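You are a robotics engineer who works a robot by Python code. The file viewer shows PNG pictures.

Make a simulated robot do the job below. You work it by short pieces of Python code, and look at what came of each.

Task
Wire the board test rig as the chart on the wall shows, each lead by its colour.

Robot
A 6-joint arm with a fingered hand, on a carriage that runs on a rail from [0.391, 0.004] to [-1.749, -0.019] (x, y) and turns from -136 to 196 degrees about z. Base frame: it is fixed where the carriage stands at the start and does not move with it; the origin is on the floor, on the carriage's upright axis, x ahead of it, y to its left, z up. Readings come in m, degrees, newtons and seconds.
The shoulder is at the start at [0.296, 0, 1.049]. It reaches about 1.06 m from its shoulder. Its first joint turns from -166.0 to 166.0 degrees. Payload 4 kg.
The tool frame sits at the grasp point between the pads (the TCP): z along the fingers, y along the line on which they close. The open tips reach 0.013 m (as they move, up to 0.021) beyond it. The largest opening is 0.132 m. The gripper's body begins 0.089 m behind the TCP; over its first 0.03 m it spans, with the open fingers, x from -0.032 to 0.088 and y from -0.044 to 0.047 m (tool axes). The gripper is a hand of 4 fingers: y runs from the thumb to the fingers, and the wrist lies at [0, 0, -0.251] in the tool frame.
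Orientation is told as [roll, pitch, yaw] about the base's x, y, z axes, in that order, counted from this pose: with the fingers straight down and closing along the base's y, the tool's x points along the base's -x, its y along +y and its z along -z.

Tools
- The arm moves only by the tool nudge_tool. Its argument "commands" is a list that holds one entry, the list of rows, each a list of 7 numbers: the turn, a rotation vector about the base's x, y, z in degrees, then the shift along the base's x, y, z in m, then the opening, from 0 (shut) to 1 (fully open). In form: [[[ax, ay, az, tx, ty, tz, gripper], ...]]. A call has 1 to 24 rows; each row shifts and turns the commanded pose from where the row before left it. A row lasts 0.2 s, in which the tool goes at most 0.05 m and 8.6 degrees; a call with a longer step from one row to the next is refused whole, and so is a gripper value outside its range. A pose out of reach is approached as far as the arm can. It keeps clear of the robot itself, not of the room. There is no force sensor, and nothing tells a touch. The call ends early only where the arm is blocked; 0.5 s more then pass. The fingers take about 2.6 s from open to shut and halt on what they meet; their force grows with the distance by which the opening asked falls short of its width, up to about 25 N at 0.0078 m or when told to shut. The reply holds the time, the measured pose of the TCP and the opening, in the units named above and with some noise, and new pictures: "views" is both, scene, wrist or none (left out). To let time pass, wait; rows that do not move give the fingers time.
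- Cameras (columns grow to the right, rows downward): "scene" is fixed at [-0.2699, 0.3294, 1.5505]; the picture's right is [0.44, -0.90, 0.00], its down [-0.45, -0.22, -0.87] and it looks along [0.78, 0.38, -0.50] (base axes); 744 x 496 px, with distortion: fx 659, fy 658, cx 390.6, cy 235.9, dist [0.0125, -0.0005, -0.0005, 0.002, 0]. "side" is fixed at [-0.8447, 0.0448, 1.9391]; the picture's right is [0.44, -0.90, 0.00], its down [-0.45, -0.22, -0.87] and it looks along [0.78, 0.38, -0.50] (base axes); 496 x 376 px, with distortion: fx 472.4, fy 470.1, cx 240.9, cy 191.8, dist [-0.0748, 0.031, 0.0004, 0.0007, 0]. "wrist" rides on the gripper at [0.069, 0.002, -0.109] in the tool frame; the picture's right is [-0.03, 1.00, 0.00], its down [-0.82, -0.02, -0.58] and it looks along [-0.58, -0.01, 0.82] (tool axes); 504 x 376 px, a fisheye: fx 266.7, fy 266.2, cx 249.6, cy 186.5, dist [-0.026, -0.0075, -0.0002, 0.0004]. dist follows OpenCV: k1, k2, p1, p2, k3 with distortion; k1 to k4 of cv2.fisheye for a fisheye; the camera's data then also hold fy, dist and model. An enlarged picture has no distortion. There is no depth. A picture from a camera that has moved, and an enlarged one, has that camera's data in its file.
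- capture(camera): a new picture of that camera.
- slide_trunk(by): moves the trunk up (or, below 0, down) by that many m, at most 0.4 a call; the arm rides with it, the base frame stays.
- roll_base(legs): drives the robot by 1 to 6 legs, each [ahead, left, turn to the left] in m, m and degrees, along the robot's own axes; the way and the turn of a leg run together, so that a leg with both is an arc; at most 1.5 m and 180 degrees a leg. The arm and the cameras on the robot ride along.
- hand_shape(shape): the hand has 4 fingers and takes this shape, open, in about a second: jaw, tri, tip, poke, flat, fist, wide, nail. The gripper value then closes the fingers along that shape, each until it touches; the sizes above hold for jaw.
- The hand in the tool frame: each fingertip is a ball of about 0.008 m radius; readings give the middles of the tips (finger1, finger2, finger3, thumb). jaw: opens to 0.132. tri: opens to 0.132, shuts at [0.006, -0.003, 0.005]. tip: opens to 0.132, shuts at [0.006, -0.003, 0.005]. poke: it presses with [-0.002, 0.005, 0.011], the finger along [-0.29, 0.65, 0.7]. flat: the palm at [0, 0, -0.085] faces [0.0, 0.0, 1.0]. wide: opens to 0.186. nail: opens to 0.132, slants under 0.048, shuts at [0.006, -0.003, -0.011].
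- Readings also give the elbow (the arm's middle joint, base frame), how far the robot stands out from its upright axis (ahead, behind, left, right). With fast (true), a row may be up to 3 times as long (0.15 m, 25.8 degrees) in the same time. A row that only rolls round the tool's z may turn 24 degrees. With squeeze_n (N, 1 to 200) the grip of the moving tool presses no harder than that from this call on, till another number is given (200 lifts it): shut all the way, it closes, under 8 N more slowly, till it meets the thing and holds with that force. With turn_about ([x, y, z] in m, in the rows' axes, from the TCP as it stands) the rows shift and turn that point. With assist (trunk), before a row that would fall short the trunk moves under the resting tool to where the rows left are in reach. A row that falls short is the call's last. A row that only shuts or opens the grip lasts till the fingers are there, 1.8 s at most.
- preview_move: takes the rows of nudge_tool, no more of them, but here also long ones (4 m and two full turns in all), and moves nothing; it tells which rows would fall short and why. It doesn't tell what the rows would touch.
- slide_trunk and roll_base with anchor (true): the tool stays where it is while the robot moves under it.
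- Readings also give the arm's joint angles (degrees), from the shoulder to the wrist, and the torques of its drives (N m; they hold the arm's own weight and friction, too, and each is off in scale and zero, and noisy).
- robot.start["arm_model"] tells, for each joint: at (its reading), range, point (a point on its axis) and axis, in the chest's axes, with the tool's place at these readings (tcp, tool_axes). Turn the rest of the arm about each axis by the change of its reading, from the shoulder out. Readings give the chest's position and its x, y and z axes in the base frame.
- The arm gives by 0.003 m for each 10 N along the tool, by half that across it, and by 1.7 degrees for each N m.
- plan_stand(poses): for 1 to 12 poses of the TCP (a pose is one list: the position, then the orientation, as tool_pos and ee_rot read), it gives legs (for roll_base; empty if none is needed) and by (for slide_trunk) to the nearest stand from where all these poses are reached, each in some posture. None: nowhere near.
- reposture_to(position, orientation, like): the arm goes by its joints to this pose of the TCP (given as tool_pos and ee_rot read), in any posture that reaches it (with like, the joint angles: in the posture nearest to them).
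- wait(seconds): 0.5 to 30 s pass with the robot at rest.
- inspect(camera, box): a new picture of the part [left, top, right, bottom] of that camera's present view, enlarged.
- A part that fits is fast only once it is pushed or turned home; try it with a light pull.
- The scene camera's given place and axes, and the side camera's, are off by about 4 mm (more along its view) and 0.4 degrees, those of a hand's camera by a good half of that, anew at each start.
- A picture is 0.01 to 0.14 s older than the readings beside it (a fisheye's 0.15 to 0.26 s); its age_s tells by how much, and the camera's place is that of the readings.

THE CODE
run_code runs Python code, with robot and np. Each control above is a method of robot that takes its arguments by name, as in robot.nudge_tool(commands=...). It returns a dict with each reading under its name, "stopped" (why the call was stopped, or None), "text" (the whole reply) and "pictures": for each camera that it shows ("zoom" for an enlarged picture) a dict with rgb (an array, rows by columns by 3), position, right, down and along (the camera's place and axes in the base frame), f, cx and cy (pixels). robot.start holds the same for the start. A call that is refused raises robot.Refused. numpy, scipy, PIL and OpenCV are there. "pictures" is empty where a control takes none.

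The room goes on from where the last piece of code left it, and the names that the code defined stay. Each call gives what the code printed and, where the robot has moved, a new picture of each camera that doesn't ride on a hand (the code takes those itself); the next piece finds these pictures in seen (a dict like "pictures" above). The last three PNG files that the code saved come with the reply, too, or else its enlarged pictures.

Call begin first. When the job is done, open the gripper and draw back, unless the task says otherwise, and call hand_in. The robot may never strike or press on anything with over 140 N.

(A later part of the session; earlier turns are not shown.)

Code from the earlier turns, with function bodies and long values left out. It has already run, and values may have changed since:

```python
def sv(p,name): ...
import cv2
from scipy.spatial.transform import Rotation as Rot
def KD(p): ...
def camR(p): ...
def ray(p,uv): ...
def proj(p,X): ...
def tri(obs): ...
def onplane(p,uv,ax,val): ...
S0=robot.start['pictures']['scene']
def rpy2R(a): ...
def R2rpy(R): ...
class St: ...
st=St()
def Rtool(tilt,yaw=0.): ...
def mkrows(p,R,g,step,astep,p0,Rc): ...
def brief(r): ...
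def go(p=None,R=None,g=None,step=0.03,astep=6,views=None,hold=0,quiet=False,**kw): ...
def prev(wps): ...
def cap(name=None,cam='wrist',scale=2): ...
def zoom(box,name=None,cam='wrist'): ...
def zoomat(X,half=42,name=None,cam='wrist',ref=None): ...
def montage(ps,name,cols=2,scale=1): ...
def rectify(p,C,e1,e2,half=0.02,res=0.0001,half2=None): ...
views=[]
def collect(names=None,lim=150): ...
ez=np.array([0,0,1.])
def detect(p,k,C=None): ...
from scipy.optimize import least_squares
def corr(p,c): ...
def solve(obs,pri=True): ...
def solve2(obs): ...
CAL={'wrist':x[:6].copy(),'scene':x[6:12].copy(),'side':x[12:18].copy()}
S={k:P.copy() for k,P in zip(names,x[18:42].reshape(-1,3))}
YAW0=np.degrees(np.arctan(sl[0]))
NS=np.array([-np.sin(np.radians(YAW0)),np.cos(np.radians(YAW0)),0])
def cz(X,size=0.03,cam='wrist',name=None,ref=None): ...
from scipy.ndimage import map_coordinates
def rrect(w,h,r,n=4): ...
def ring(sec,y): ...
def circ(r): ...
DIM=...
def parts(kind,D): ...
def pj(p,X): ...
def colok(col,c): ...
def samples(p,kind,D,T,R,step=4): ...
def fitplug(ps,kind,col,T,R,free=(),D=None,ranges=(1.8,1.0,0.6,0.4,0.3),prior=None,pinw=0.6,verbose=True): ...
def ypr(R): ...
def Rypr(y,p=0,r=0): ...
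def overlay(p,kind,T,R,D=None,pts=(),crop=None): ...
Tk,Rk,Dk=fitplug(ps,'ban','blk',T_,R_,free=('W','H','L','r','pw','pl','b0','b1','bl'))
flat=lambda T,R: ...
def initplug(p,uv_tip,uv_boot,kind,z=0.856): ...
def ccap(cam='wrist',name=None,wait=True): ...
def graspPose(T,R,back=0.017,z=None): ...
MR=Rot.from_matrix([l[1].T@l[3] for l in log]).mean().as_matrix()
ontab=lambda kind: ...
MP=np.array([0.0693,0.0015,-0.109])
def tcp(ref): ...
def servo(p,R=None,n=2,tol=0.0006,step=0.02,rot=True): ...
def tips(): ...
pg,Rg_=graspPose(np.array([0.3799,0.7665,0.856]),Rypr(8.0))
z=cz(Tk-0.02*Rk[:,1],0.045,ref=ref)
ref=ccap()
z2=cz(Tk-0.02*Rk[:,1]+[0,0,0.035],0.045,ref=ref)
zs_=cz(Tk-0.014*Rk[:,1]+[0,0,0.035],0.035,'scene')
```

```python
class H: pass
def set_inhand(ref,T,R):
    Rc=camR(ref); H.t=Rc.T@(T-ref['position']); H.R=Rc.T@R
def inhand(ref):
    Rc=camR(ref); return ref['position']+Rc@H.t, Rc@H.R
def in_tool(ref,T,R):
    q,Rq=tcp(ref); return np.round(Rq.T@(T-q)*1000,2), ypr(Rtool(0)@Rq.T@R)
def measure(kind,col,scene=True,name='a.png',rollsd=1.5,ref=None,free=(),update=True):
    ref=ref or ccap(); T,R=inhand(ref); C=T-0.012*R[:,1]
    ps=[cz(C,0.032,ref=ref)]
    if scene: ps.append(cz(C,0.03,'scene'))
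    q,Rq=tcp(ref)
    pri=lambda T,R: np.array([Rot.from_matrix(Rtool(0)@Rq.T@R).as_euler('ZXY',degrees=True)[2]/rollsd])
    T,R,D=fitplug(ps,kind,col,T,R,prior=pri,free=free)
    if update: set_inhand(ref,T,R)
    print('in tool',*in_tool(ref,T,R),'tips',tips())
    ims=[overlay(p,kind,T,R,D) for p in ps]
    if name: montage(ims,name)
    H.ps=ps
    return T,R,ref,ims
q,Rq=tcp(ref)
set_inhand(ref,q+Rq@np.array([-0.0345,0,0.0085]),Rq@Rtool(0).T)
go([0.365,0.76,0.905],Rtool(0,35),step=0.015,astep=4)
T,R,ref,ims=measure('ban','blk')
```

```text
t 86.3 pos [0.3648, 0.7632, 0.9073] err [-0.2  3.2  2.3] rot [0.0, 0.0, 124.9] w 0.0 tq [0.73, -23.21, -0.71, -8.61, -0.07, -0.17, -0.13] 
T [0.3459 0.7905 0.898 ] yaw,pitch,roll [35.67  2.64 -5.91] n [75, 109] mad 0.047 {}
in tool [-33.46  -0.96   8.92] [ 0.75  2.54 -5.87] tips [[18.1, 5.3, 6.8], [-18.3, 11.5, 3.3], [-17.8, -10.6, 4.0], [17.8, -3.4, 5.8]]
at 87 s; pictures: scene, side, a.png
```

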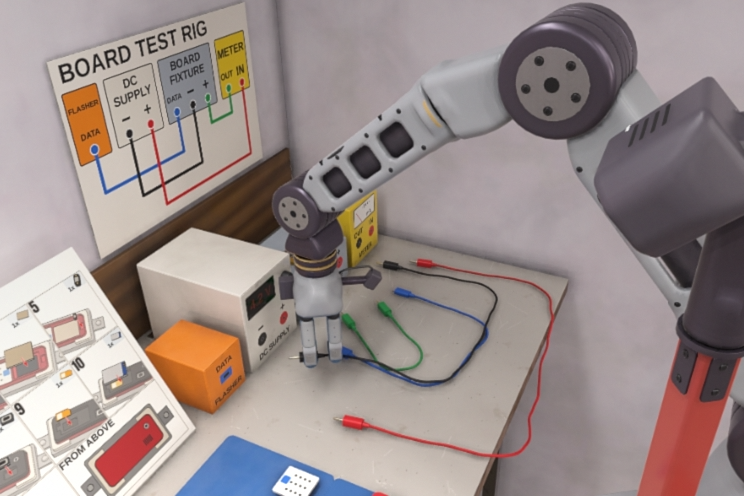

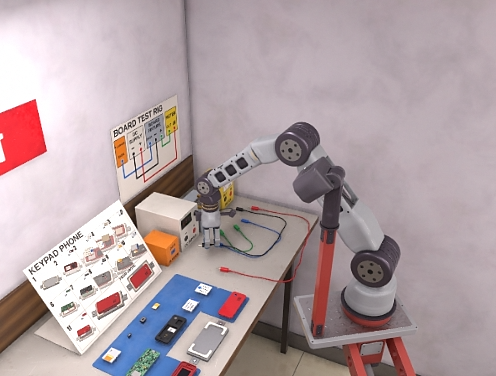

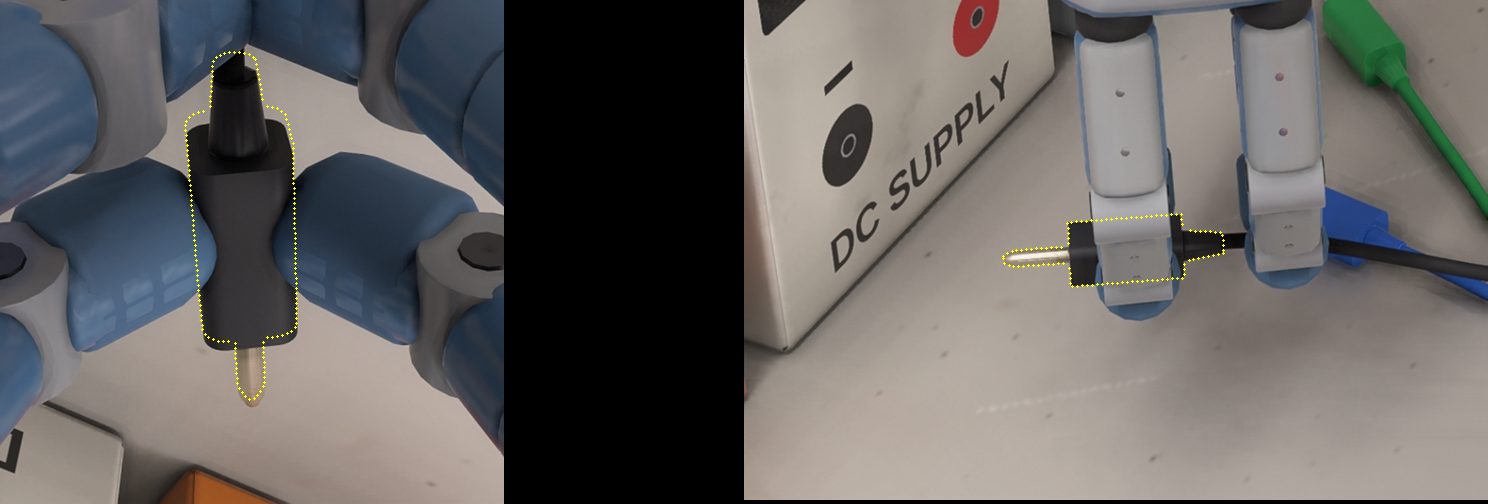

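```python
def edges(p,kind,col,D,T,R,rg):
    mmpx=np.linalg.norm(T-p['position'])/p['f']*1000
    sm,_,_=samples(p,kind,D,T,R,step=max(2.0,0.45/mmpx)); N=max(2.5,rg/mmpx); ts=np.arange(-N-4,N+4.01,0.5); m=[]
    for i,a,b,t,q,n in sm:
        xy=q+ts[:,None]*n; c=np.stack([map_coordinates(p['_f'][...,ch],[xy[:,1],xy[:,0]],order=1,mode='nearest') for ch in range(3)],-1)
        g=np.zeros(len(ts)); g[2:-2]=np.linalg.norm(c[4:]-c[:-4],axis=1)
        ok=colok(col if i<2 else 'pin',c); gin=np.zeros(len(ts),bool); gin[6:]=ok[:-6]
        if i<2:
            gout=np.zeros(len(ts),bool); gout[:-6]=~ok[6:]; gin&=gout
            fb=(c[:,2]>c[:,0]+14)&~ok; fo=np.zeros(len(ts),bool); fo[:-7]=fb[7:]
            gin&=~fo
        elif kind=='ban':
            ch=(c[:,0]-c[:,2])/(c.sum(1)+1); gc=np.zeros(len(ts)); gc[2:-2]=(ch[:-4]-ch[4:]); g=np.maximum(0.3*g+np.clip(gc,0,1)*500,0)
        g2=g*gin; g2[:8]=0; g2[-8:]=0; k=int(g2.argmax())
        if g2[k]<(14 if i<2 else 9) or g[k-1]>g[k] or g[k+1]>g[k]: continue
        dk=0.5*(g[k-1]-g[k+1])/(g[k-1]-2*g[k]+g[k+1]-1e-9)
        m.append((i,a,b,t,*(q+(ts[k]+0.5*dk)*n),*n))
    return np.array(m).reshape(-1,8),mmpx
def fitplug(ps,kind,col,T,R,free=(),D=None,ranges=(3,2.2,1.5,1.0,0.6,0.4,0.3),prior=None,pinw=0.7,verbose=True,shift=0.35):
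    D=dict(D or DIM[kind]); T=np.array(T,float); R=R.copy(); T0,R00=T.copy(),R.copy(); nv=len(ps); nf=len(free)
    for p in ps:
        p['_R']=camR(p)
        if '_f' not in p: p['_f']=cv2.GaussianBlur(p['rgb'].astype(np.float32),(0,0),0.8)
    sh=np.zeros((nv,3))
    for rg in ranges:
        M=[edges(p,kind,col,D,T+sh[j]/1000,R,rg) for j,p in enumerate(ps)]
        def raw(x):
            Dd=dict(D); Dd.update(zip(free,x[6:6+nf])); Tn=T+x[:3]/1000; Rn=R@Rot.from_rotvec(x[3:6],degrees=True).as_matrix(); pr=parts(kind,Dd); out=[]
            off=np.cumsum([0]+[len(q) for q in pr]); al=Tn+np.concatenate(pr)@Rn.T; s_=np.r_[np.zeros(3),x[6+nf:]].reshape(-1,3)
            for j,(p,(m,mmpx)) in enumerate(zip(ps,M)):
                if not len(m): continue
                u=pj(p,al+s_[j]/1000); i=m[:,0].astype(int); q=u[off[i]+m[:,1].astype(int)]*(1-m[:,3:4])+u[off[i]+m[:,2].astype(int)]*m[:,3:4]
                out.append(((q-m[:,4:6])*m[:,6:8]).sum(1)*mmpx)
            pr_=[(Tn-T0)/0.004,Rot.from_matrix(R00.T@Rn).as_rotvec(degrees=True)/6,(x[6:6+nf]-np.array([DIM[kind][f] for f in free]))/1.0,x[6+nf:]/shift]
            if prior: pr_.append(prior(Tn,Rn))
            return (np.concatenate(out) if out else np.zeros(0)),np.concatenate(pr_)
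        w0=np.concatenate([np.where(m[:,0]==2,pinw,1) for m,_ in M])/0.25
        x=np.r_[np.zeros(6),[D[f] for f in free],sh[1:].ravel()]
        for it in range(3):
            e,_=raw(x); w=w0/np.sqrt(1+(e/max(0.12,rg*0.35))**2)
            x=least_squares(lambda x:(lambda a:np.r_[a[0]*w,a[1]])(raw(x)),x,method='lm',max_nfev=60,diff_step=None,x_scale=1.0).x if False else least_squares(lambda x:(lambda a:np.r_[a[0]*w,a[1]])(raw(x)),x,max_nfev=4).x
        e,_=raw(x)
        T=T+x[:3]/1000; R=R@Rot.from_rotvec(x[3:6],degrees=True).as_matrix(); D.update(zip(free,x[6:6+nf])); sh[1:]=x[6+nf:].reshape(-1,3)
    for j,p in enumerate(ps): p['_sh']=sh[j]/1000
    if verbose: print('T',T,'ypr',ypr(R),'n',[len(m) for m,_ in M],'mad',round(float(np.median(np.abs(e))),3),'shift',sh[1:].round(2).tolist(),{f:round(float(D[f]),2) for f in free})
    return T,R,D
def overlay(p,kind,T,R,D=None,pts=()):
    D=D or DIM[kind]; p['_R']=camR(p); sm,uvs,hs=samples(p,kind,D,T+p.get('_sh',0),R,step=6); im=p['rgb'].copy()
    for i,a,b,t,q,n in sm: cv2.circle(im,(int(round(q[0])),int(round(q[1]))),1,(255,255,0),-1)
    for X in pts:
        q=pj(p,np.array([X]))[0]; cv2.drawMarker(im,(int(round(q[0])),int(round(q[1]))),(0,255,255),cv2.MARKER_CROSS,12,1)
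    return im
q,Rq=tcp(ref); pri=lambda T,R: np.array([Rot.from_matrix(Rtool(0)@Rq.T@R).as_euler('ZXY',degrees=True)[2]/1.5])
T1,R1,_=fitplug(H.ps[:1],'ban','blk',T,Rq@Rtool(0).T,prior=pri); print(in_tool(ref,T1,R1))
T2,R2,_=fitplug(H.ps,'ban','blk',T1,R1,prior=pri); print(in_tool(ref,T2,R2))
montage([overlay(p,'ban',T2,R2) for p in H.ps],'a.png')
```

```text
T [0.3448 0.7919 0.8978] ypr [35.88  2.26 -3.83] n [166] mad 0.062 shift [] {}
(array([-35.26,  -0.85,   9.06]), array([ 0.96,  2.16, -3.79]))
T [0.3453 0.7912 0.8986] ypr [35.88  2.73 -4.05] n [164, 166] mad 0.069 shift [[0.39, -0.95, -0.42]] {}
(array([-34.47,  -0.84,   8.25]), array([ 0.96,  2.63, -4.01]))
at 87 s; pictures: a.png
```

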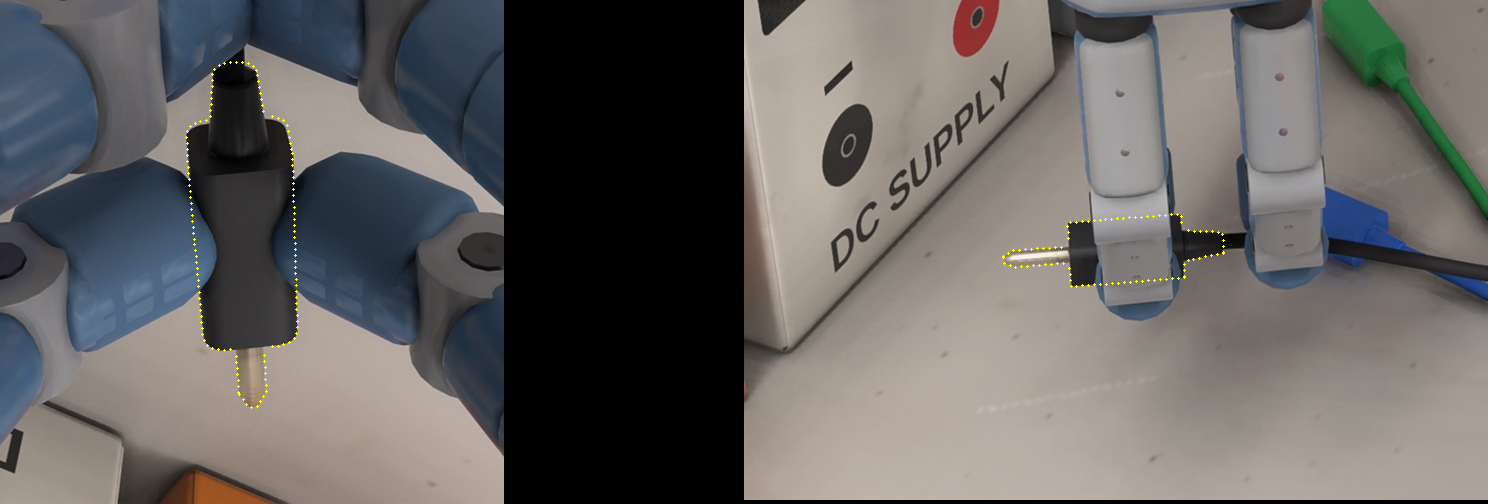

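```python
set_inhand(ref,(T1+T2)/2,R2)
LS=np.cross(NS,ez)  # lateral (+x)
def findsock(p,k,C=None):
    C=S[k] if C is None else C; res=0.0001
    im,X=rectify(p,C,LS,-ez,half=0.02,res=res); n=im.shape[0]; f=cv2.GaussianBlur(im.astype(np.float32),(0,0),1.5); c0=(n-1)/2
    if k.endswith('D'):
        a,b=12.15,7.5
        P=[(x,s*b,0,s) for s in(-1,1) for x in np.linspace(-10,10,25)]+[(s*a,y,s,0) for s in(-1,1) for y in np.linspace(-5.5,5.5,18)]
    else:
        P=[(10.4*np.cos(t),10.4*np.sin(t),np.cos(t),np.sin(t)) for t in np.linspace(0,2*np.pi,90,endpoint=False)]
    P=np.array(P); c=np.zeros(2); gr=0.
    for rg in (3,1.5,0.6):
        ts=np.arange(-rg-0.6,rg+0.601,0.05); E=[]
        for q in P:
            xy=(c+q[:2]+(ts[:,None]+gr)*q[2:])/0.1+c0
            col=np.stack([map_coordinates(f[...,ch],[xy[:,1],xy[:,0]],order=1,mode='nearest') for ch in range(3)],-1)
            g=np.zeros(len(ts)); g[6:-6]=np.linalg.norm(col[12:]-col[:-12],axis=1); g[:12]=0; g[-12:]=0; j=g.argmax()
            if g[j]>25 and g[j-1]>0 and g[j+1]>0: E.append((*q[2:],c@q[2:]+gr+ts[j]))
        E=np.array(E); A=np.c_[E[:,:2],np.ones(len(E))]
        best=None; rs=np.random.RandomState(0)
        for _ in range(300):
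            ii=rs.choice(len(E),3,replace=False)
            if abs(np.linalg.det(A[ii]))<0.05: continue
            xx=np.linalg.solve(A[ii],E[ii,2])
            if abs(xx[2])>0.5: continue
            inl=np.abs(A@xx-E[:,2])<0.12
            if best is None or inl.sum()>best.sum(): best=inl
        xx=np.linalg.lstsq(A[best],E[best,2],rcond=None)[0]; c=xx[:2]; gr=xx[2]
    return C+(c[0]*LS-c[1]*ez)/1000,int(best.sum()),gr
def cmd_for(ref,T,R,Td,Rd):
    # move the commanded pose by the rigid motion that takes the plug from (T,R) to (Td,Rd)
    dR=Rd@R.T; q,_=tcp(ref); qn=Td+dR@(q-T)
    return st.p+(qn-q),dR@st.R
def look(k,kind,col,name='a.png',scene=False,fit=True):
    ref=ccap(); T,R=inhand(ref); pl=DIM[kind]['pl']/1000
    z=cz(T-0.004*R[:,1]+0.5*(S[k]-T)*0.6,0.036,ref=ref)
    T_0,R_0=T.copy(),R.copy(); rd=(T-ref['position']); rd/=np.linalg.norm(rd)
    pri=lambda Tn,Rn: np.r_[(Tn-T_0)@rd/0.0002,Rot.from_matrix(R_0.T@Rn).as_rotvec(degrees=True)/[1.0,1.0,2.0]]
    if fit: T,R,_=fitplug([z],kind,col,T,R,prior=pri,ranges=(2,1.2,0.6,0.4,0.3),verbose=False); set_inhand(ref,T,R)
    try: Sx,ni,gr=findsock(z,k)
    except Exception as e: Sx,ni,gr=S[k],0,0
    tip=T+pl*R[:,1]; e=(tip-Sx)*1000
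    print(f'tip-socket lat {e@LS:.2f} ax {e@NS:.2f} up {e[2]:.2f} | ypr',ypr(R)-[YAW0,0,0],'| sock',np.round((Sx-S[k])*1000,2),ni,round(gr,2),'| tool',*in_tool(ref,T,R),'| tq',st.last['joint torques'])
    ims=[overlay(z,kind,T,R,pts=[Sx])]
    if scene: ims.append(overlay(cz(Sx-0.015*NS,0.03,'scene'),kind,T,R,pts=[S[k]]))
    if name: montage(ims,name)
    H.T,H.Rw,H.ref,H.Sx,H.e,H.ims=T,R,ref,Sx,e,ims
    return e
def aim(k,kind,gap,rot=True,Sx=None,step=0.01,gain=1.0,up=0.):
    T,R,ref=H.T,H.Rw,H.ref; pl=DIM[kind]['pl']/1000; Sx=H.Sx if Sx is None else Sx
    Rd=Rypr(YAW0,0,ypr(R)[2] if kind=='ban' else 0) if rot else R
    Td=Sx+up*ez-NS*gap-pl*Rd[:,1]
    p,Rn=cmd_for(ref,T,R,Td,Rd); go(p,Rn,step=step,astep=4,quiet=True)
H.ref=ref; H.T,H.Rw=inhand(ref)
aim('sup-','ban',0.025,Sx=S['sup-'])
look('sup-','ban','blk')
aim('sup-','ban',0.012)
look('sup-','ban','blk',scene=True)
```

```text
tip-socket lat 0.84 ax -25.60 up -0.40 | ypr [ 0.0892 -0.61   -5.14  ] | sock [-0.17 -0.   -0.73] 38 0.62 | tool [-35.02  -0.88   8.65] [ 0.93  1.96 -4.81] | tq [0.86, -25.1, -0.63, -8.84, 0.02, -0.04, -0.16]
tip-socket lat 0.05 ax -12.83 up -0.50 | ypr [ 0.0592 -0.53   -5.32  ] | sock [0.39 0.   1.03] 35 0.63 | tool [-35.01  -0.92   8.78] [ 0.88  1.53 -5.2 ] | tq [0.81, -25.87, -0.72, -8.96, 0.0, -0.08, -0.12]
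at 91 s; pictures: scene, side, a.png
```

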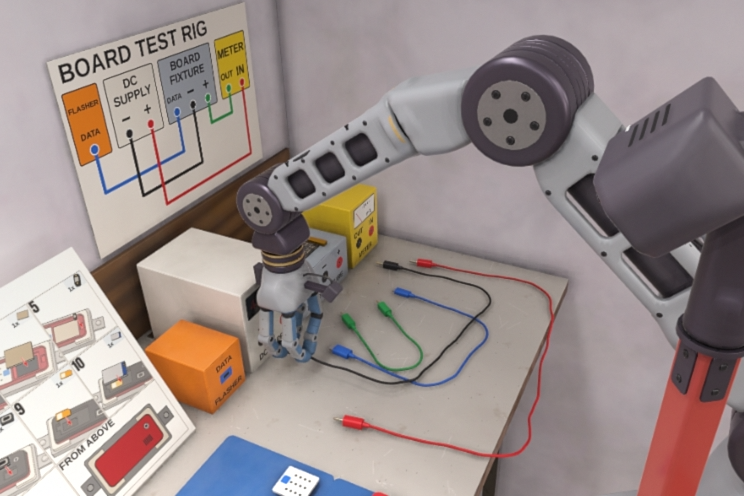

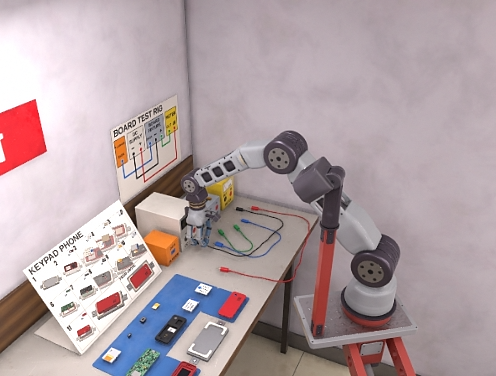

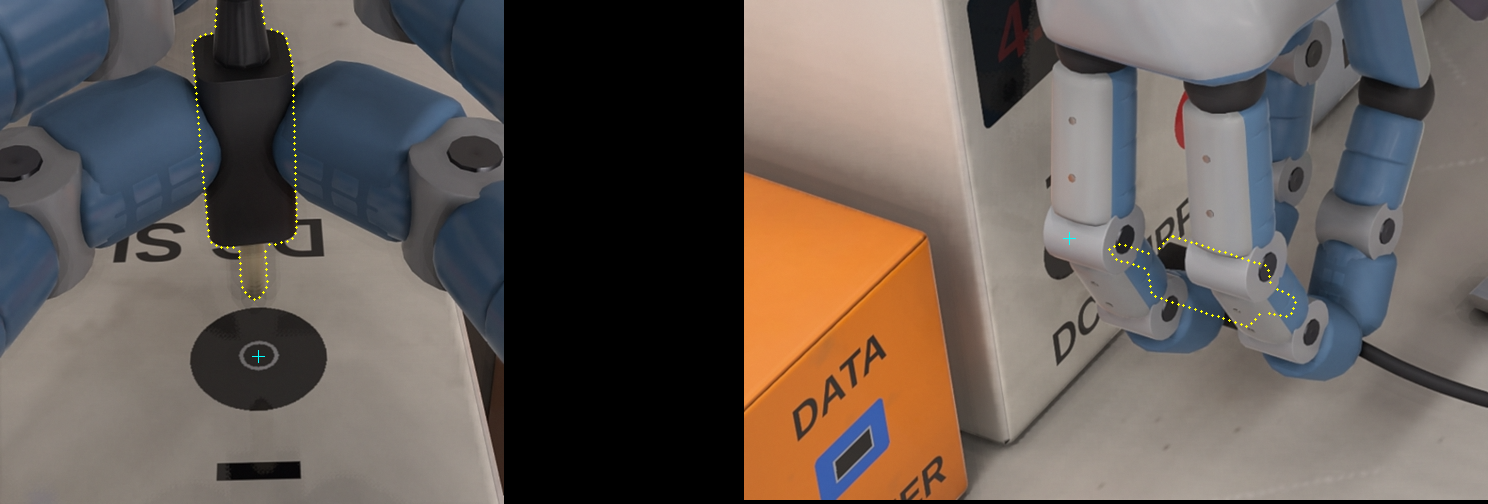

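```python
import inspect as _i
RAD={'sup+':11.0,'sup-':11.0,'fix+':10.4,'fix-':10.4,'mIN':10.4,'mOUT':10.4}
def findsock(p,k,C=None):
    C=S[k] if C is None else C; res=0.0001
    im,X=rectify(p,C,LS,-ez,half=0.02,res=res); n=im.shape[0]; f=cv2.GaussianBlur(im.astype(np.float32),(0,0),1.5); c0=(n-1)/2
    if k.endswith('D'):
        a,b=12.3,7.6
        P=[(x,s*b,0,s) for s in(-1,1) for x in np.linspace(-10,10,25)]+[(s*a,y,s,0) for s in(-1,1) for y in np.linspace(-5.5,5.5,18)]
    else:
        P=[(RAD[k]*np.cos(t),RAD[k]*np.sin(t),np.cos(t),np.sin(t)) for t in np.linspace(0,2*np.pi,90,endpoint=False)]
    P=np.array(P); c=np.zeros(2); gr=0.
    for rg in (3,1.5,0.6):
        ts=np.arange(-rg-0.6,rg+0.601,0.05); E=[]
        for q in P:
            xy=(c+q[:2]+(ts[:,None]+gr)*q[2:])/0.1+c0
            col=np.stack([map_coordinates(f[...,ch],[xy[:,1],xy[:,0]],order=1,mode='nearest') for ch in range(3)],-1)
            g=np.zeros(len(ts)); g[6:-6]=np.linalg.norm(col[12:]-col[:-12],axis=1); g[:12]=0; g[-12:]=0; j=g.argmax()
            if g[j]>20 and g[j-1]>0 and g[j+1]>0:
                w=np.clip(g-0.6*g[j],0,None)*(np.abs(ts-ts[j])<0.5); E.append((*q[2:],c@q[2:]+gr+(w@ts)/w.sum()))
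        E=np.array(E); A=np.c_[E[:,:2],np.ones(len(E))]
        best=None; rs=np.random.RandomState(0)
        for _ in range(400):
            ii=rs.choice(len(E),3,replace=False)
            if abs(np.linalg.det(A[ii]))<0.05: continue
            xx=np.linalg.solve(A[ii],E[ii,2])
            if abs(xx[2])>0.7: continue
            inl=np.abs(A@xx-E[:,2])<0.18
            if best is None or inl.sum()>best.sum(): best=inl
        xx=np.linalg.lstsq(A[best],E[best,2],rcond=None)[0]; c=xx[:2]; gr=xx[2]
    return C+(c[0]*LS-c[1]*ez)/1000,int(best.sum()),gr
ims=[]
aim('sup-','ban',0.005,rot=False); look('sup-','ban','blk',name=None); ims+=H.ims
aim('sup-','ban',0.0015,rot=False); look('sup-','ban','blk',name=None); ims+=H.ims
montage(ims,'a.png',scale=1.5)
```

```text
tip-socket lat 0.18 ax -5.17 up -1.23 | ypr [ 0.0192 -0.47   -5.69  ] | sock [-0.42 -0.01  0.3 ] 85 0.01 | tool [-35.02  -0.89   8.91] [ 0.88  1.56 -5.55] | tq [0.91, -25.99, -0.76, -9.07, 0.04, -0.04, -0.13]
tip-socket lat 0.00 ax -0.88 up 0.21 | ypr [ 0.0392 -0.25   -5.87  ] | sock [0.47 0.01 1.67] 85 -0.0 | tool [-35.1   -0.88   8.95] [ 0.89  1.73 -5.69] | tq [0.78, -26.28, -0.73, -9.12, 0.01, -0.07, -0.13]
at 93 s; pictures: scene, side, a.png
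```

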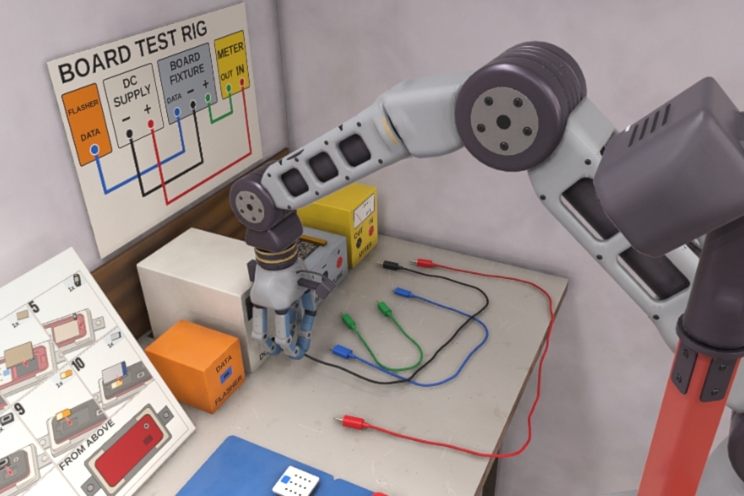

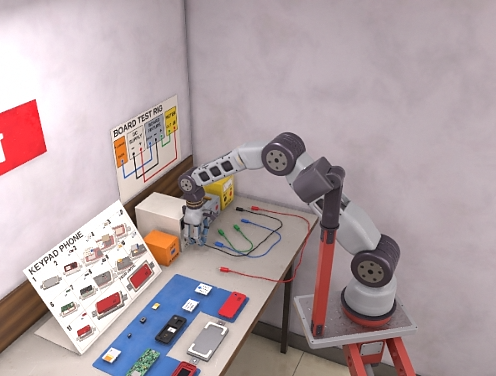

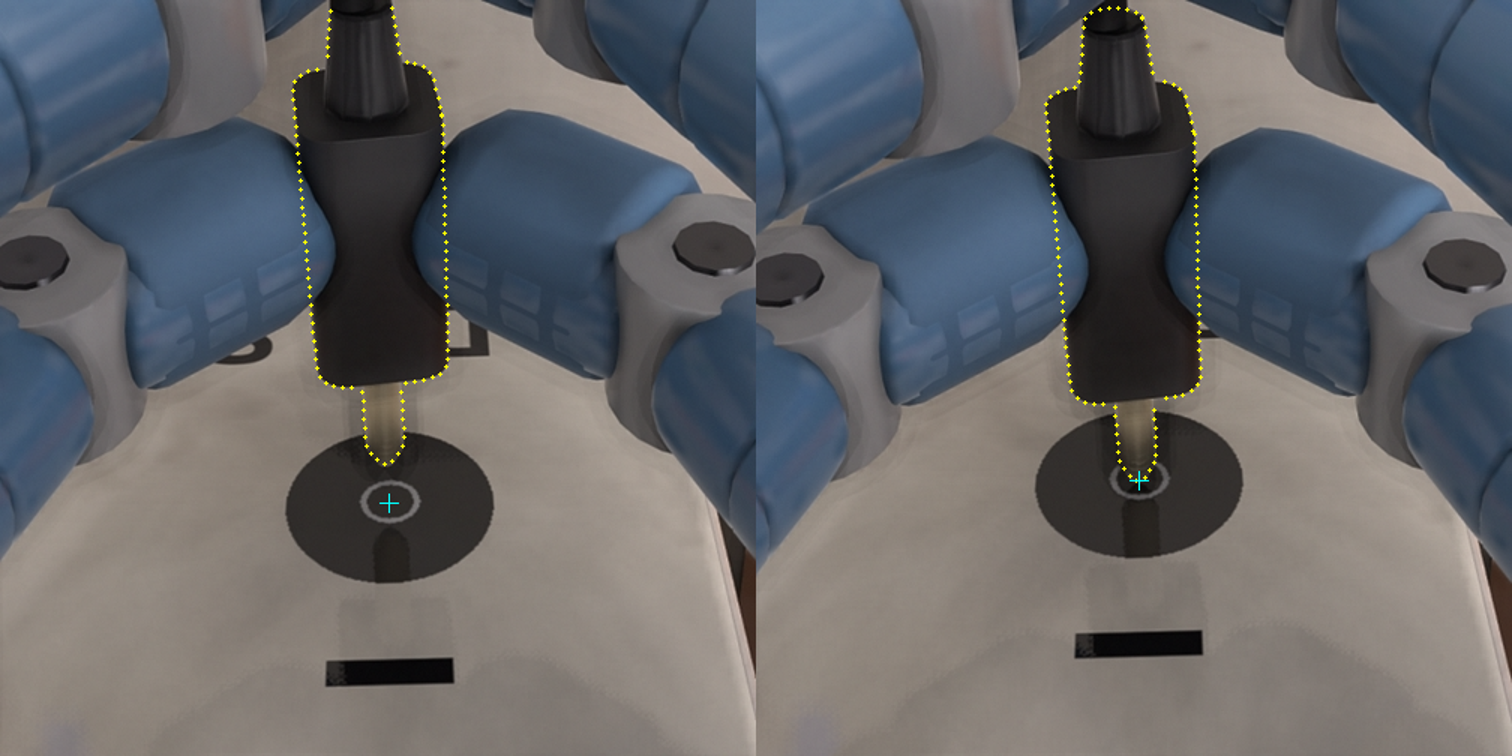

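```python
AM=robot.start['arm_model']
def fk(r):
    q=np.array(r['joint angles'])-AM['at']; pts=np.array(AM['point'],float); ax=np.array(AM['axis'],float); t=np.array(AM['tcp'],float)
    for i in range(7):
        if np.linalg.norm(ax[i])<0.5: continue
        M=Rot.from_rotvec(ax[i]*np.radians(q[i])).as_matrix(); o=pts[i].copy()
        pts[i+1:]=(pts[i+1:]-o)@M.T+o; ax[i+1:]=ax[i+1:]@M.T; t=M@(t-o)+o
    C=np.array(r['chest axes']).T; c=np.array(r['chest position'])
    return pts@C.T+c,ax@C.T,C@t+c
def force(r,tq0,X):
    pts,ax,t=fk(r); J=np.cross(ax,X-pts); w=1/np.array([0.4,0.5,99,0.3,0.08,0.08,0.05])
    F=np.linalg.lstsq(J*w[:,None],(np.array(r['joint torques'])-tq0)*w,rcond=None)[0]
    return np.array([F@LS,F@NS,F[2]]).round(1)   # force that the tool puts on the world
def push(k,kind,d,n=1,pic=True,col=None):
    for i in range(n):
        go(st.p+d*NS,step=0.002,quiet=True); ref=ccap(); T,R=inhand(ref); e=(T-S[k])*1000
        F=force(st.last,H.tq0,T)
        print(f'face gap {-e@NS:.1f} lat {e@LS:.1f} up {e[2]:.1f} F',F,'tips',tips()[1:3],'cmd-act',((st.p-tcp(ref)[0])*1000).round(1))
        if pic: H.pics.append(cz(T,0.03,ref=ref))
        if F[1]>H.fmax: print('force limit'); break
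    H.ref=ref; return F
print(fk(st.last)[2],st.last['tool_pos'])
H.tq0=np.array(st.last['joint torques']); H.pics=[]; H.fmax=14
push('sup-','ban',0.003,n=5)
montage(H.pics,'a.png',cols=3)
```

```text
[0.3598 0.816  0.9063] [0.3596, 0.8165, 0.9058]
face gap 13.6 lat 0.9 up 1.3 F [0.4 0.3 0.7] tips [[-17.7, 11.8, 4.7], [-17.8, -10.6, 4.0]] cmd-act [-1.4 -1.8 -1.4]
face gap 11.8 lat 0.7 up 1.0 F [0.1 3.2 0.3] tips [[-18.4, 13.0, 4.6], [-17.8, -10.6, 4.0]] cmd-act [-1.2 -0.6 -1.2]
face gap 6.9 lat 0.5 up 1.7 F [0.1 2.7 0.5] tips [[-18.4, 13.0, 4.6], [-17.8, -10.6, 4.0]] cmd-act [-1.  -2.4 -1.9]
face gap 5.6 lat 1.2 up 1.2 F [1.  4.6 0.6] tips [[-18.3, 12.4, 5.1], [-17.8, -10.6, 4.0]] cmd-act [-1.7 -0.9 -1.5]
face gap 3.5 lat 0.8 up 1.5 F [ 0.4  9.  -0.1] tips [[-17.6, 11.3, 4.5], [-17.8, -10.6, 4.0]] cmd-act [-1.3  0.  -1.9]
at 99 s; pictures: scene, side, a.png
```

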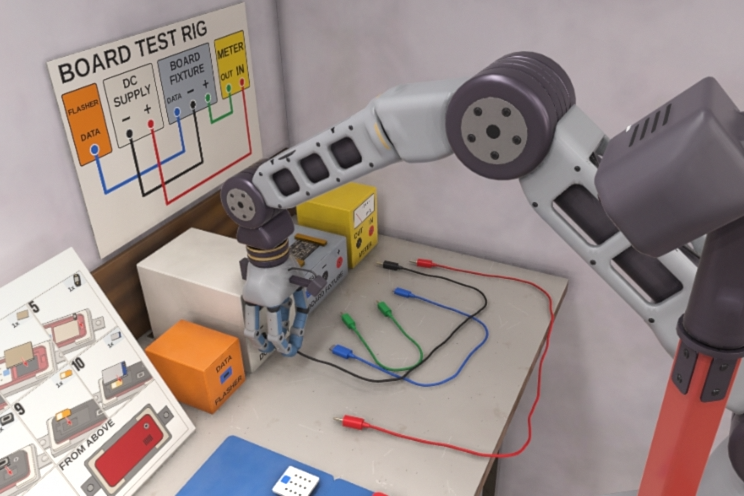

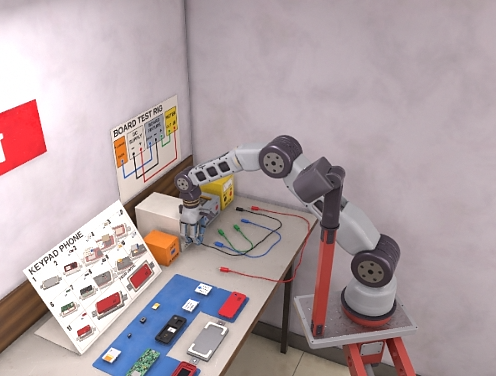

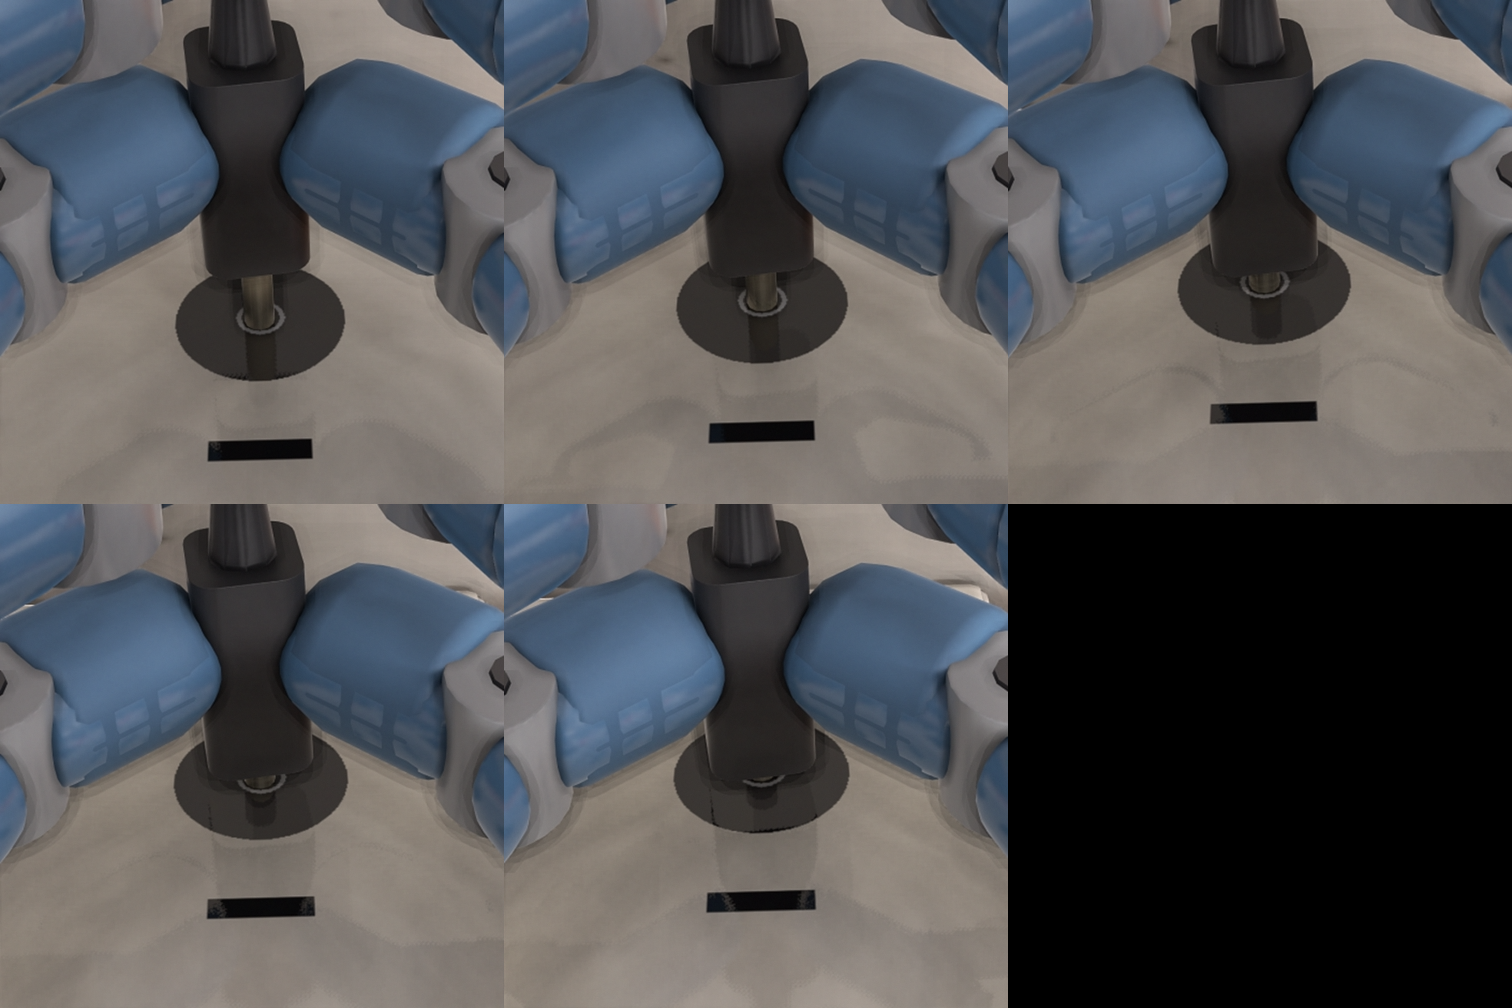

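```python
S0c=corr(S0,CAL['scene'])
for nm,uv in dict(topL=(238,292),topR=(288,257),knob=(287,277),flTop=(204,377),mTop=(353,211)).items(): print(nm,onplane(S0c,uv,1,0.869))
v=views[1]['ref']; v=corr(v,CAL['wrist']); print(tri([(S0c,(288,277)),(v,(776-504,288))]))
a=cz([0.37,0.86,0.96],0.075,'scene'); b=cz([0.37,0.86,0.96],0.075,'side'); c=ccap()
montage([a,b,c],'a.png')
```

```text
topL [0.3228 0.869  1.0072]
topR [0.4476 0.869  0.9953]
knob [0.4398 0.869  0.9619]
flTop [0.2305 0.869  0.9225]
mTop [0.6574 0.869  0.9763]
(array([0.4327, 0.8617, 0.9685]), array([0.0001, 0.0001]))
at 100 s; pictures: scene, side, a.png
```

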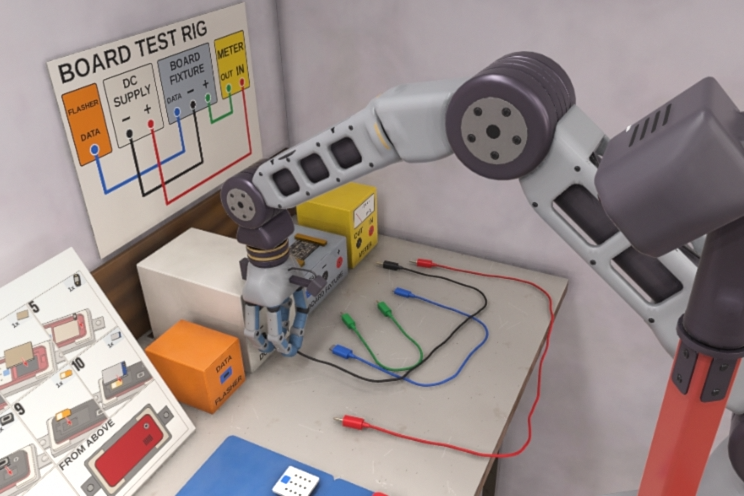

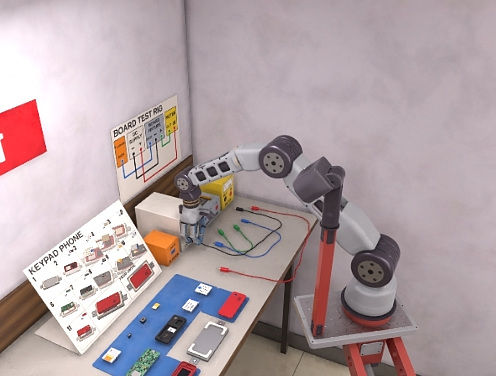

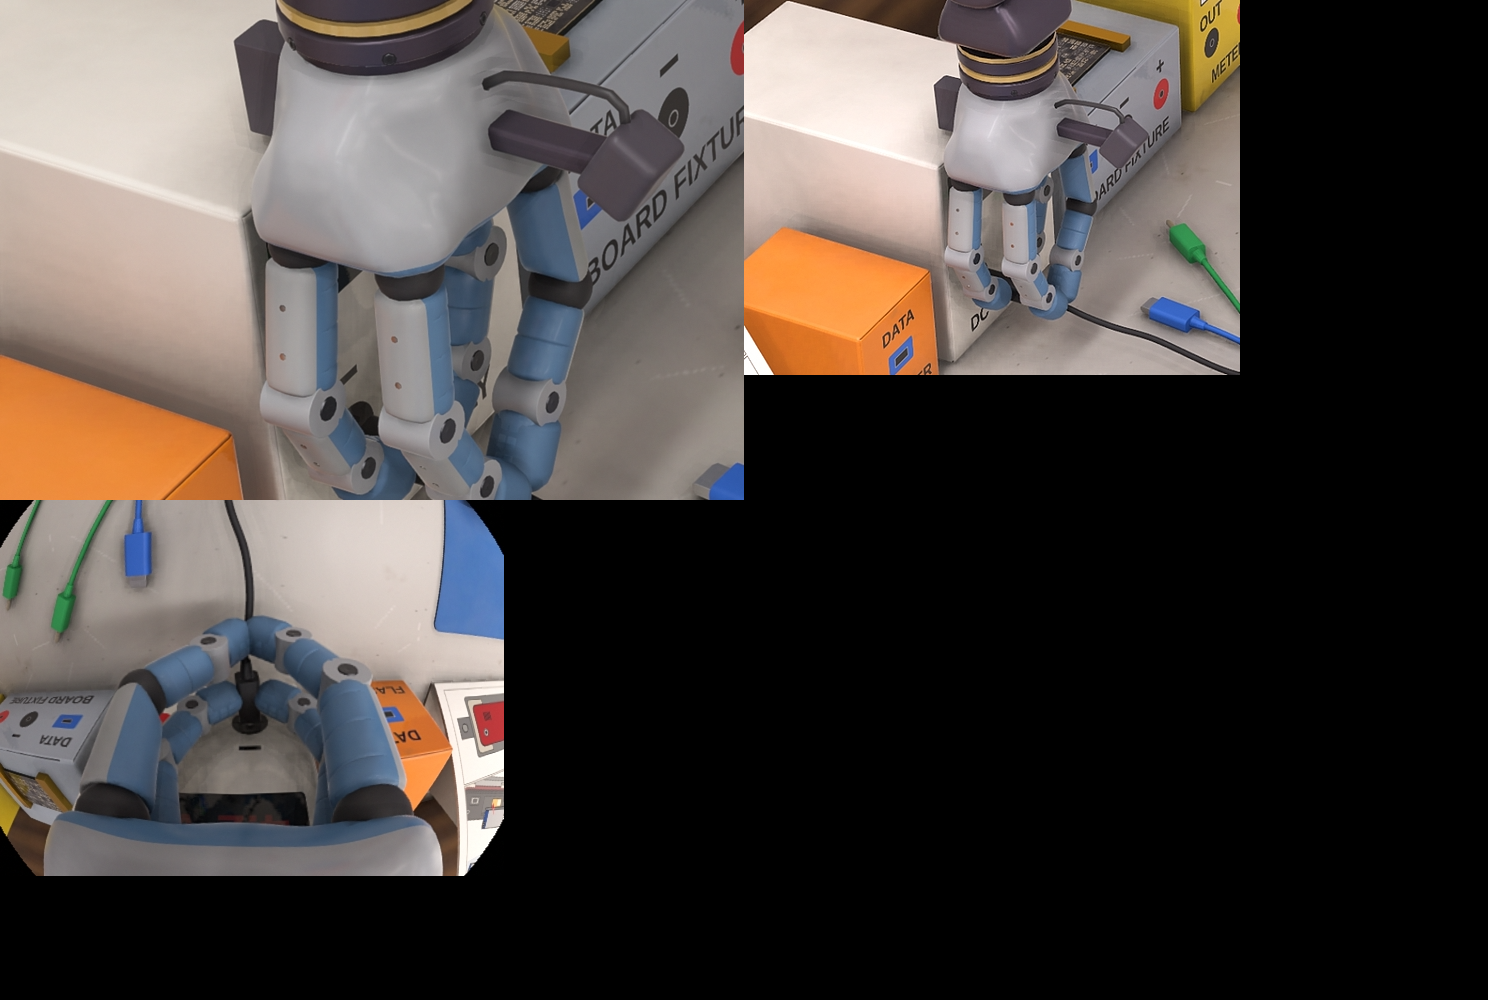

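```python
print(np.array(st.last['joint torques'])-H.tq0); pts,ax,t=fk(st.last); print(np.cross(ax,S['sup-']-pts)@NS, np.cross(ax,S['sup-']+[0,0,0.1]-pts)@NS)
def lean(deg,about=(-0.018,0,0.006)):
    c=st.p+st.R@np.array(about); M=Rot.from_rotvec(st.R@np.array([0,-1.,0])*np.radians(deg)).as_matrix()
    go(c+M@(st.p-c),M@st.R,astep=1.5,quiet=True)
print(st.R@np.array([0,-1.,0]))
lean(4)
ref=ccap(); print(R2rpy(tcp(ref)[1]),force(st.last,H.tq0,S['sup-']),np.array(st.last['joint torques'])-H.tq0)
look('sup-','ban','blk')
```

```text
[-0.1  -0.98  0.04 -3.88  0.03 -2.34  0.01]
[-0.0318 -0.1562  0.     -0.4287  0.0086 -0.263  -0.002 ] [-0.0318 -0.0563  0.     -0.3288  0.0049 -0.1631 -0.0021]
[ 1.     -0.0049  0.0005]
[-0.2563 -1.5741 89.417 ] [-0.1  7.6 -0.2] [-0.31 -0.97  0.05 -3.29  0.08 -1.97  0.  ]
tip-socket lat -0.22 ax 11.32 up 2.45 | ypr [ 0.0392  2.86   -6.62  ] | sock [ 0.39  0.   -0.11] 66 0.05 | tool [-34.59  -0.68   9.41] [ 1.29  1.29 -6.32] | tq [0.49, -27.02, -0.73, -12.63, 0.1, -2.0, -0.13]
at 102 s; pictures: scene, side, a.png
```

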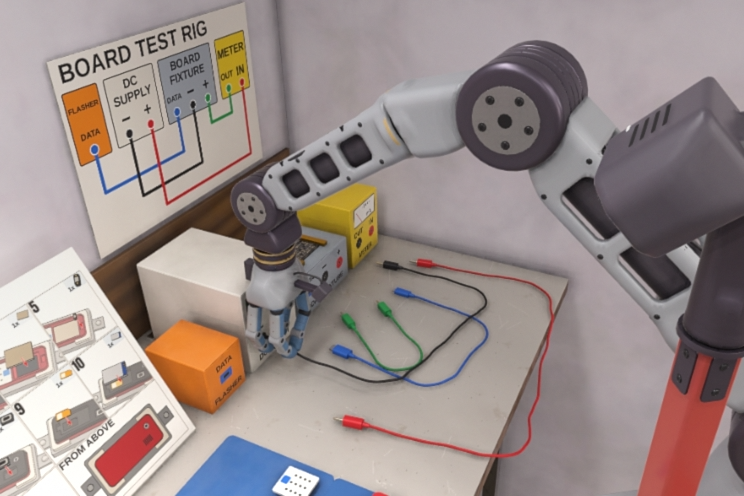

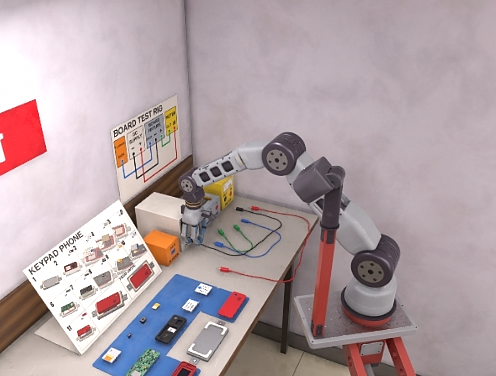

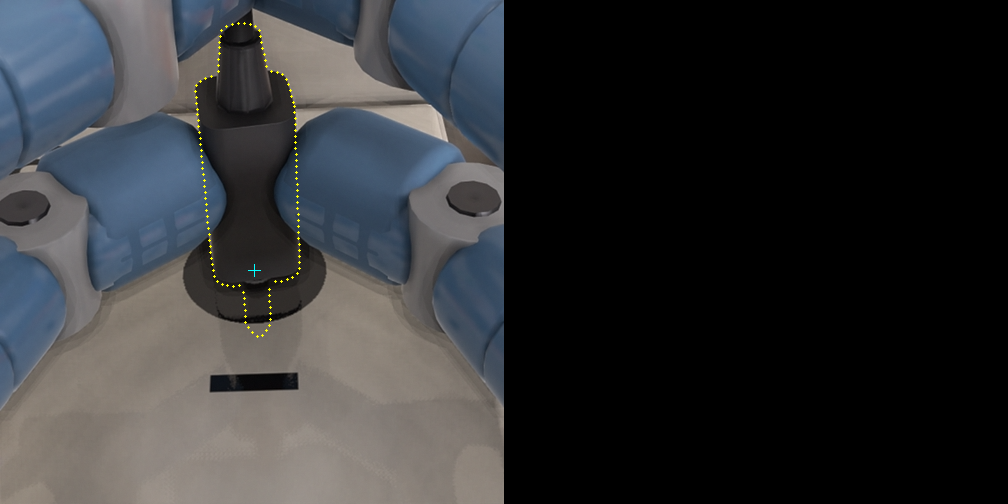

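```python
lean(-2)
H.pics=[]; H.fmax=20
push('sup-','ban',0.0015,n=6)
montage(H.pics,'a.png',cols=3)
```

```text
face gap 5.2 lat 0.7 up 2.3 F [-0.5 10.2  0.7] tips [[-17.9, 10.9, 4.6], [-17.8, -10.6, 4.0]] cmd-act [-1.2  2.8 -2.6]
face gap 2.2 lat -0.2 up 2.0 F [-0.1  8.6  0.5] tips [[-17.9, 10.9, 4.6], [-17.8, -10.6, 4.0]] cmd-act [-0.3  1.4 -2.1]
face gap 1.1 lat -0.1 up 0.6 F [-0.2  8.8 -0.2] tips [[-17.9, 10.9, 4.6], [-17.8, -10.6, 4.0]] cmd-act [-0.3  1.7 -0.9]
face gap 0.7 lat -0.2 up 0.6 F [-0.6  8.9 -0.4] tips [[-17.9, 10.9, 4.6], [-17.8, -10.6, 4.0]] cmd-act [-0.3  2.8 -0.9]
face gap -0.5 lat 0.8 up 0.5 F [-0.2 13.7 -1. ] tips [[-17.9, 10.9, 4.6], [-17.8, -10.6, 4.0]] cmd-act [-1.3  3.1 -0.8]
face gap -1.5 lat 1.5 up 0.0 F [ 1.1 18.  -1.6] tips [[-17.9, 10.9, 4.6], [-17.8, -10.6, 4.0]] cmd-act [-2.1  3.6 -0.4]
at 108 s; pictures: scene, side, a.png
```

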